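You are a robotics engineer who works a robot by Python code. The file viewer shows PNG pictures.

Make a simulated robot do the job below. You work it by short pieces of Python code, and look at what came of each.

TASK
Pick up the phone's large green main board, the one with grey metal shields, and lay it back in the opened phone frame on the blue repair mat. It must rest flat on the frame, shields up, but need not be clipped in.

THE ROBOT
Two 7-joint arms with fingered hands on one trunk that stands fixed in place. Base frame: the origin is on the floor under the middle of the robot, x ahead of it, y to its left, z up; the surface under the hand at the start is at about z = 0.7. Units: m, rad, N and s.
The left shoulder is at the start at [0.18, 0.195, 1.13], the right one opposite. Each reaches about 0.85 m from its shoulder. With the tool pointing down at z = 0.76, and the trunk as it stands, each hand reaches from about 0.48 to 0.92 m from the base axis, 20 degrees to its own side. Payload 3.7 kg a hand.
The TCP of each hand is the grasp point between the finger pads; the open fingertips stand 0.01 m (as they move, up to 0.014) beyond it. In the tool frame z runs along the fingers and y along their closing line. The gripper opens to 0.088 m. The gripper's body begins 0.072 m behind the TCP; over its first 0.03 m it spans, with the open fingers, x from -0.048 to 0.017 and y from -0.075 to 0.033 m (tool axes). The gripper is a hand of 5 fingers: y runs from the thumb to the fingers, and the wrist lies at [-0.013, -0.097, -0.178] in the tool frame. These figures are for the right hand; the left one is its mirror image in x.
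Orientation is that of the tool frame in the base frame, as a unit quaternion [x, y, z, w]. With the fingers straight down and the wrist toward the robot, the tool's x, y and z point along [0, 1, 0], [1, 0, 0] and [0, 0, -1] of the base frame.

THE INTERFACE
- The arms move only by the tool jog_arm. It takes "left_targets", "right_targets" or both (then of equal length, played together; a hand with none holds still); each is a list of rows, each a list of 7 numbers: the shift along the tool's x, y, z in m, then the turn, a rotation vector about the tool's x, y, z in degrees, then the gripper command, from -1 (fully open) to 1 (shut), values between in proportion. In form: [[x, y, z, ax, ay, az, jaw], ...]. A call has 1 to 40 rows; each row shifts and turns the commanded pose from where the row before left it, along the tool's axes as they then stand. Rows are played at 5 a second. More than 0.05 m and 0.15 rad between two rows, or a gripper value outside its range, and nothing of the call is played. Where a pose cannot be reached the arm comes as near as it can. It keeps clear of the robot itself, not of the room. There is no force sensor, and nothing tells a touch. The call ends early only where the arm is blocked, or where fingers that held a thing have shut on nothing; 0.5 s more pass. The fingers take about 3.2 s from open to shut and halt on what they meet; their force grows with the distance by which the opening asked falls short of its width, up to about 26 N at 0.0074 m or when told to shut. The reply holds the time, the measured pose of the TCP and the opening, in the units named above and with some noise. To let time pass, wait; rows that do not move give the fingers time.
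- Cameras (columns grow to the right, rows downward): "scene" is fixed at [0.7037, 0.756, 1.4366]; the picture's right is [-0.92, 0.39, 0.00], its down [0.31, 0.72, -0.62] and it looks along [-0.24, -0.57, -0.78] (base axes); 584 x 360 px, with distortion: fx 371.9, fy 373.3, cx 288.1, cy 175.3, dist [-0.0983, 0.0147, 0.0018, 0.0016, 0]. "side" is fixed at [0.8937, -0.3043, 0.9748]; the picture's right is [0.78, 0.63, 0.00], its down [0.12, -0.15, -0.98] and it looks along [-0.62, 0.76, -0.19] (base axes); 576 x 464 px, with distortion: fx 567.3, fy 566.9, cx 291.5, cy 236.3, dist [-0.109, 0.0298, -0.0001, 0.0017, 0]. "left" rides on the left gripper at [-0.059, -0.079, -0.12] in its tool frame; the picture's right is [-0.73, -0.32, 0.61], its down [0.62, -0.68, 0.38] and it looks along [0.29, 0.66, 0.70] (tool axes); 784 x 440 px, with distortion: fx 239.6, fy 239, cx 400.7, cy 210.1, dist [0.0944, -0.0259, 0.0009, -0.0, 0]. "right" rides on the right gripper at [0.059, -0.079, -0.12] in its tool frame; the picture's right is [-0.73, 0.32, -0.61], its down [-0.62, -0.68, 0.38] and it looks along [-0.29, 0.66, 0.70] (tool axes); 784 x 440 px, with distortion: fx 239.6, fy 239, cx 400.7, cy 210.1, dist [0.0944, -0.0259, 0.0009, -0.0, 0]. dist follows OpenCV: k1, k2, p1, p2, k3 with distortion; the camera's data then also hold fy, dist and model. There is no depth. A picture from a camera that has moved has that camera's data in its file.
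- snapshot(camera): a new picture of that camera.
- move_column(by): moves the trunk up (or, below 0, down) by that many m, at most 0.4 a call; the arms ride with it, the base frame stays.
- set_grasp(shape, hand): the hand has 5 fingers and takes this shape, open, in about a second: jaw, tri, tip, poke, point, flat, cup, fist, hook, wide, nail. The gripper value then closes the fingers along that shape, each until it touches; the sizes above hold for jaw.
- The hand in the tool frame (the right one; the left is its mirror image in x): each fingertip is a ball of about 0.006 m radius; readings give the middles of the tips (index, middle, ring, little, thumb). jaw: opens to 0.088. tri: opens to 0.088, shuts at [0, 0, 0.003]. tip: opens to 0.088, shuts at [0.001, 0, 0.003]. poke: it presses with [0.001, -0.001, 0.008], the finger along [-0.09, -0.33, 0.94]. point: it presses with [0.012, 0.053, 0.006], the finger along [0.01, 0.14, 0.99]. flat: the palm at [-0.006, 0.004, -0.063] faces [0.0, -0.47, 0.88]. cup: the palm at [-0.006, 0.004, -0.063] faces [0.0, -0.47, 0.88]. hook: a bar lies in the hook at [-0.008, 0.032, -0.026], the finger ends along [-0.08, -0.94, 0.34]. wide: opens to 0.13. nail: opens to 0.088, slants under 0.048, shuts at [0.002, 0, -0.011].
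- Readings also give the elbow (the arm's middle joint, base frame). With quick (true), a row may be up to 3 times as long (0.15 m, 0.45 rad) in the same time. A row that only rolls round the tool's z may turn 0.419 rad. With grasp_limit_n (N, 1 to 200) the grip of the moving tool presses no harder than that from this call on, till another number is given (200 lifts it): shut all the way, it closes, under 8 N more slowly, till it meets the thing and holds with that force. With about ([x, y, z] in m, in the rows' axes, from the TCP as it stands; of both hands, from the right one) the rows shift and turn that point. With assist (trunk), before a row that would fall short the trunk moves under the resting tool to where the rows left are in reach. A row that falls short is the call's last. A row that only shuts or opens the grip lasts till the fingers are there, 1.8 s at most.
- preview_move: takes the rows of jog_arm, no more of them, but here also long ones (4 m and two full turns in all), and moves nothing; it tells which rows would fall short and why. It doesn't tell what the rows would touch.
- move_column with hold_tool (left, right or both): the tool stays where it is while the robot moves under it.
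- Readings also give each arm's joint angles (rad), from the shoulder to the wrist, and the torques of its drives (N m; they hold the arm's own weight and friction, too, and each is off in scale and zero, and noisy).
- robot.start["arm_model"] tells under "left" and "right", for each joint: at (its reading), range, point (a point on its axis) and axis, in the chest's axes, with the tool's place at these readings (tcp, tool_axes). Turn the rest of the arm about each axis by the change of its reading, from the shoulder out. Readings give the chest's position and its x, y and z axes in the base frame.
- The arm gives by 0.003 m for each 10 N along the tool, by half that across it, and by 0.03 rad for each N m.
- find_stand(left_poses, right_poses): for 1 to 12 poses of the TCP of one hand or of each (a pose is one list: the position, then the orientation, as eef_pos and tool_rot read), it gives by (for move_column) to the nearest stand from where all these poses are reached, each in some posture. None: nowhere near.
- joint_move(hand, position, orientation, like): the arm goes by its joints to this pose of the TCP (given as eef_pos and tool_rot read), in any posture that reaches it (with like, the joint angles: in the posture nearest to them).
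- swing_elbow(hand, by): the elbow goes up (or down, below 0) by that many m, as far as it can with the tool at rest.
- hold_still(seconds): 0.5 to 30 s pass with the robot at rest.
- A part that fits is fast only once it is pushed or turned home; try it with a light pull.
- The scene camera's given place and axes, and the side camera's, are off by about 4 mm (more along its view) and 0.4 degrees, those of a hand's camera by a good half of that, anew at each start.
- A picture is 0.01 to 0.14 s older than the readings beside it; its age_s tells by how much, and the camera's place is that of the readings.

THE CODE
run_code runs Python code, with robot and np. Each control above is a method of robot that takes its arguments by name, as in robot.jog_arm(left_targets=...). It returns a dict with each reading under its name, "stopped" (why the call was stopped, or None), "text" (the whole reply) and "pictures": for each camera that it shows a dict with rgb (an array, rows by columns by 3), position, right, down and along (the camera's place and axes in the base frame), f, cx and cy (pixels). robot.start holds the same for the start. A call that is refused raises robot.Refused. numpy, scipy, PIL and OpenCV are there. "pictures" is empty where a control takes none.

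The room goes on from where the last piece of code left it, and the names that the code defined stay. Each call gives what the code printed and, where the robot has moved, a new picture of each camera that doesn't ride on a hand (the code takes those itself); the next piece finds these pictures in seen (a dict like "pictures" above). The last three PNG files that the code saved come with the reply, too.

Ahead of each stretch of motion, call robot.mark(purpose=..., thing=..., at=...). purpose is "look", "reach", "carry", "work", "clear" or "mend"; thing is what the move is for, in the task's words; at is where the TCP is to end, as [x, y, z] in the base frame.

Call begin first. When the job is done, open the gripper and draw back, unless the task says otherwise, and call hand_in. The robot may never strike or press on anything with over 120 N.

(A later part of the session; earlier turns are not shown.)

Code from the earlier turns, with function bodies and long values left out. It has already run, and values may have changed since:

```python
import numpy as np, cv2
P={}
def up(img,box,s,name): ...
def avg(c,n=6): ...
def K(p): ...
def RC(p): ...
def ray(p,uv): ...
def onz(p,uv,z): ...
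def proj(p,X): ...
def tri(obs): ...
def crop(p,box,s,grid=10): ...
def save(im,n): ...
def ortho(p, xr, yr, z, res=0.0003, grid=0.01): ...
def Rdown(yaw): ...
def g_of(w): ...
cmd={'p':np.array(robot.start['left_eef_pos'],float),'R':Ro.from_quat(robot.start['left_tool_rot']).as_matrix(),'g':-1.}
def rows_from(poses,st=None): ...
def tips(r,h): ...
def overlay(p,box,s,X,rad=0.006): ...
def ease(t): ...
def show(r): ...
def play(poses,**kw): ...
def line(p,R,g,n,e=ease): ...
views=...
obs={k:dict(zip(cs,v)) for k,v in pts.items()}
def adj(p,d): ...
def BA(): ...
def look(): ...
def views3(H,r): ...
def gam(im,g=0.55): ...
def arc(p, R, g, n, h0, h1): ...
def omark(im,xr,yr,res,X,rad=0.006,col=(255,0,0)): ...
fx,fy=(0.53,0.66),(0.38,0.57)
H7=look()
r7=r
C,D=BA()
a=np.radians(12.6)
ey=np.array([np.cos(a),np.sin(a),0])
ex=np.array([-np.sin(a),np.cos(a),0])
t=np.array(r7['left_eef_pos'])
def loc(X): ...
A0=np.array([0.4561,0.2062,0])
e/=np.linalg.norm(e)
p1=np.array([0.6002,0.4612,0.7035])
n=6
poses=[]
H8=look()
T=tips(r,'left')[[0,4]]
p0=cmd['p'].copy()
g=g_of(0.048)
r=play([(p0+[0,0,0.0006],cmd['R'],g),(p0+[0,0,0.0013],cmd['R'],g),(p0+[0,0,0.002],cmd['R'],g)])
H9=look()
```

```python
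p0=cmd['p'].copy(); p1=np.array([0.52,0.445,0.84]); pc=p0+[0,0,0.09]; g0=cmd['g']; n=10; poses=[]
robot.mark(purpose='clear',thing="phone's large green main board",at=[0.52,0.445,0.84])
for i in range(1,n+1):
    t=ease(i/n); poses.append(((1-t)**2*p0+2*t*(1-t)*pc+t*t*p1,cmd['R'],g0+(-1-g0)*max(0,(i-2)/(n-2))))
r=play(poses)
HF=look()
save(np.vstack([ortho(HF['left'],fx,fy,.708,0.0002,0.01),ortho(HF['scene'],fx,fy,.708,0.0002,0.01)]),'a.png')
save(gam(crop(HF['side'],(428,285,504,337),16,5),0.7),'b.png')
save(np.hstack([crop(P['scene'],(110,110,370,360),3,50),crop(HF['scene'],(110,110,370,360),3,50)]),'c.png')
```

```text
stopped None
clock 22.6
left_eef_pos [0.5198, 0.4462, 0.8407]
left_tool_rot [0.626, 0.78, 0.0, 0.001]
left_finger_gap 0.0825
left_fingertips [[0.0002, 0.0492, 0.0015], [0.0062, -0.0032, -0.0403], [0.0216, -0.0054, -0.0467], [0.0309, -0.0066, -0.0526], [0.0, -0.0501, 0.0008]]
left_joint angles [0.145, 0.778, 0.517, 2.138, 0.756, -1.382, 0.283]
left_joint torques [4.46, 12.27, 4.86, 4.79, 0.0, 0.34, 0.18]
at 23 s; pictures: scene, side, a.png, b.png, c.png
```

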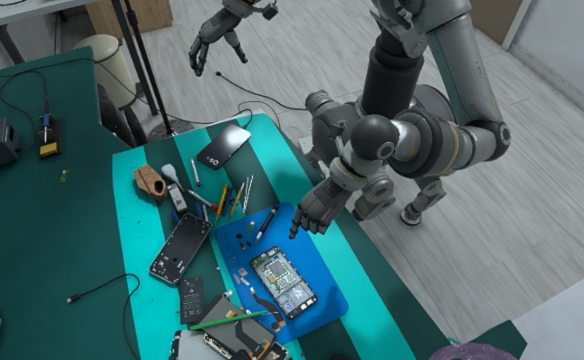

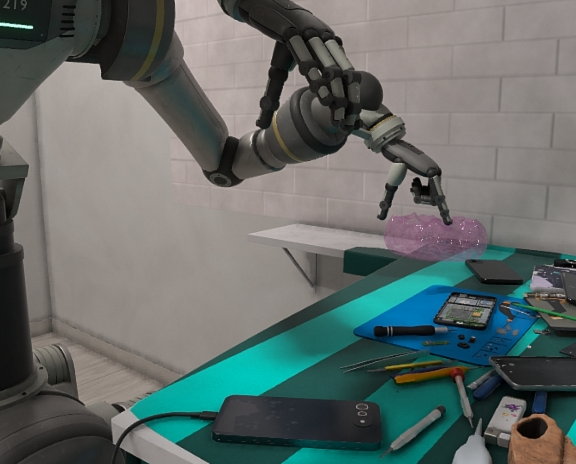

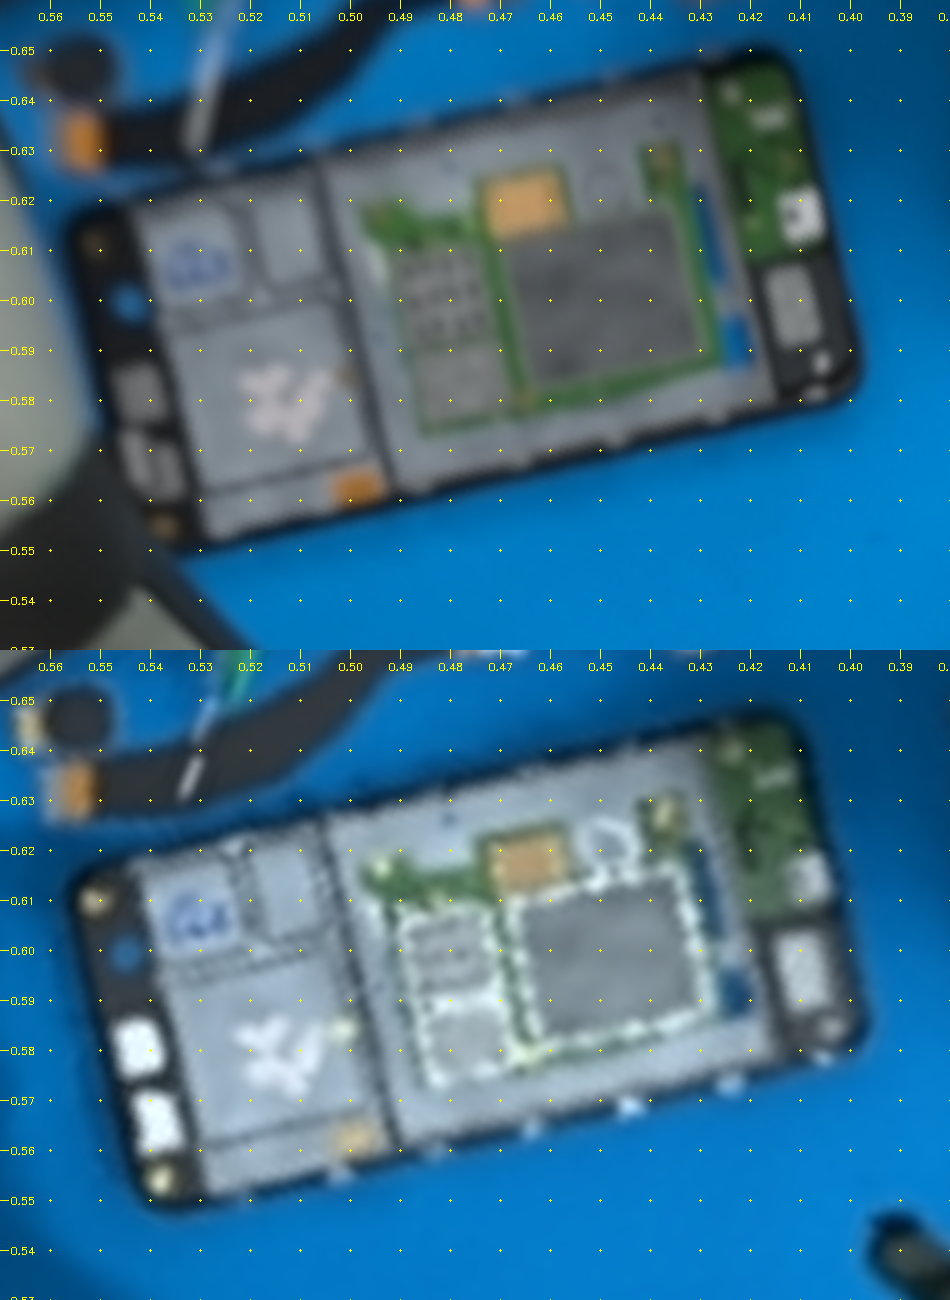

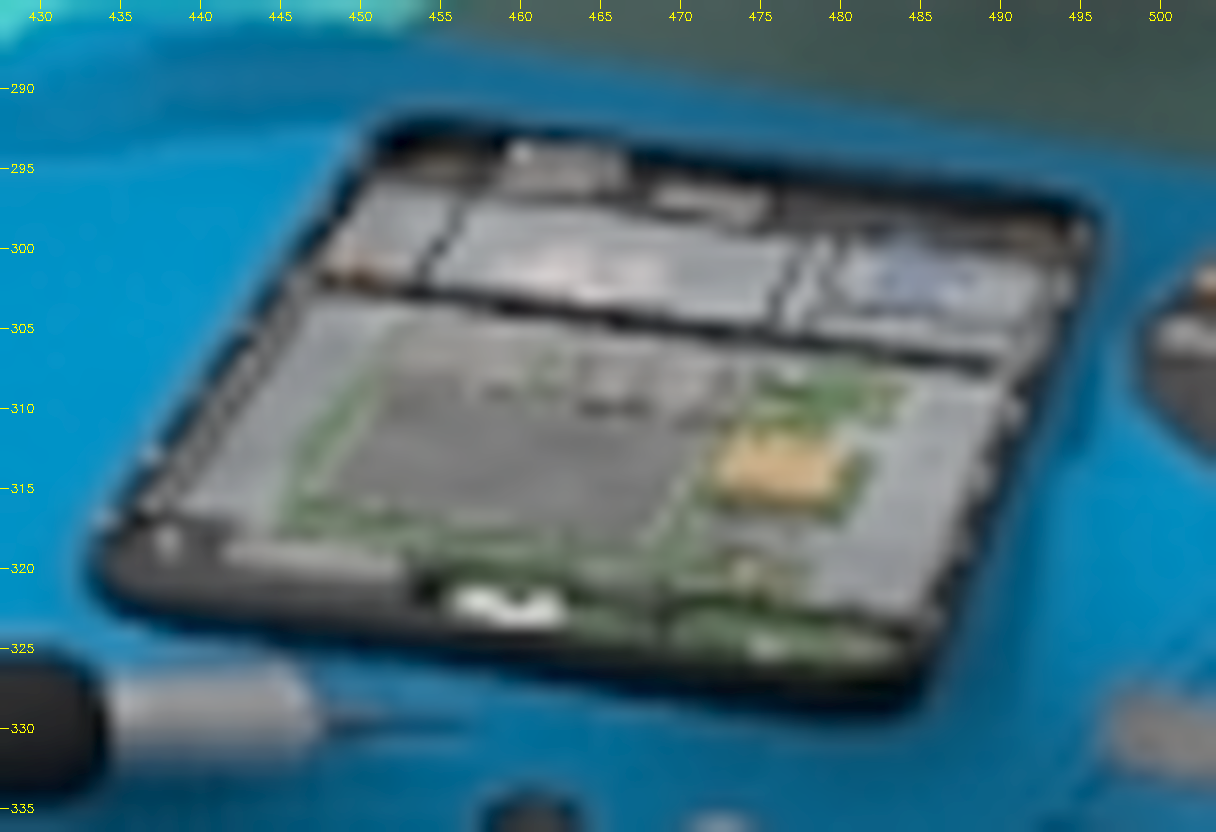

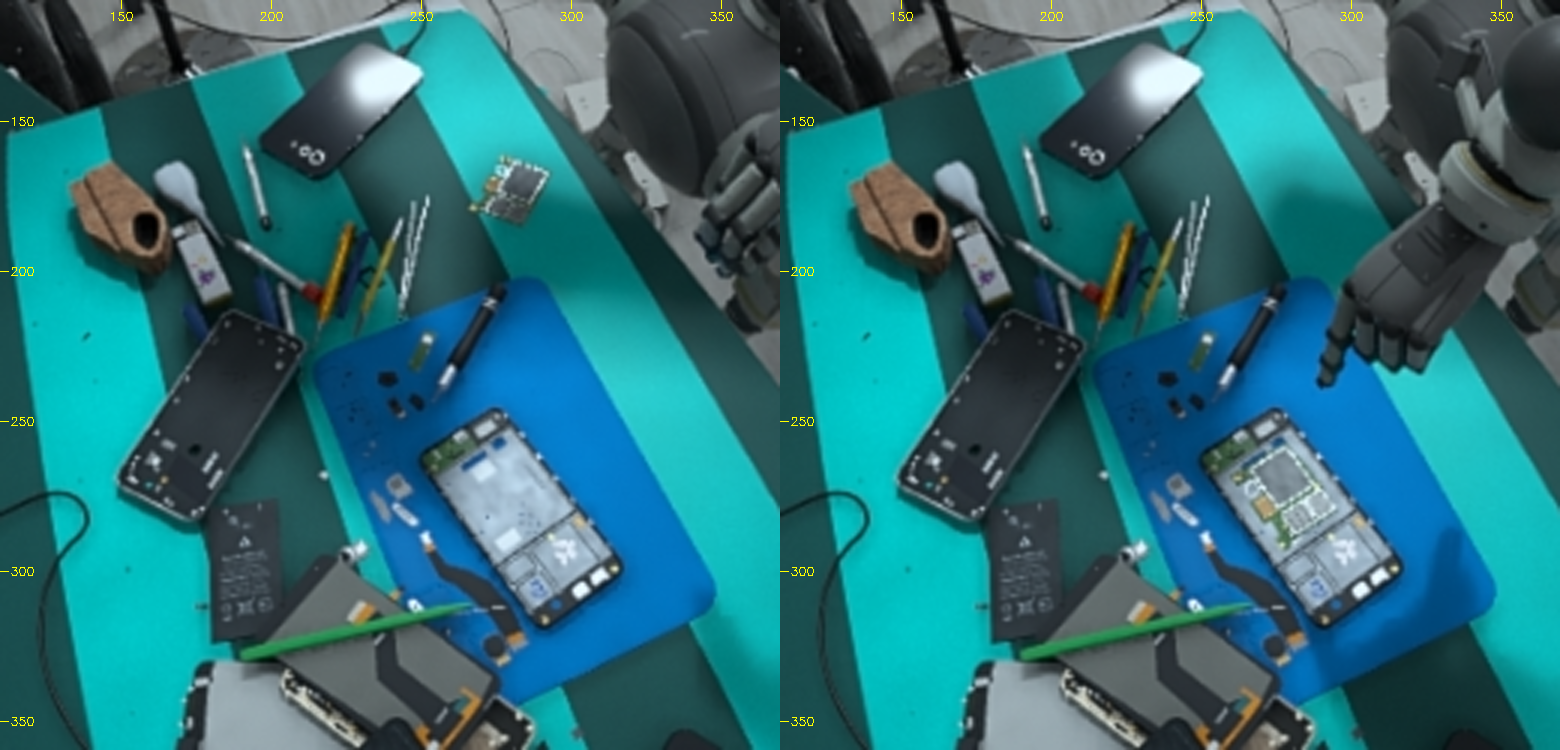

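Request:
hand_in()

```text
Handed in.
```

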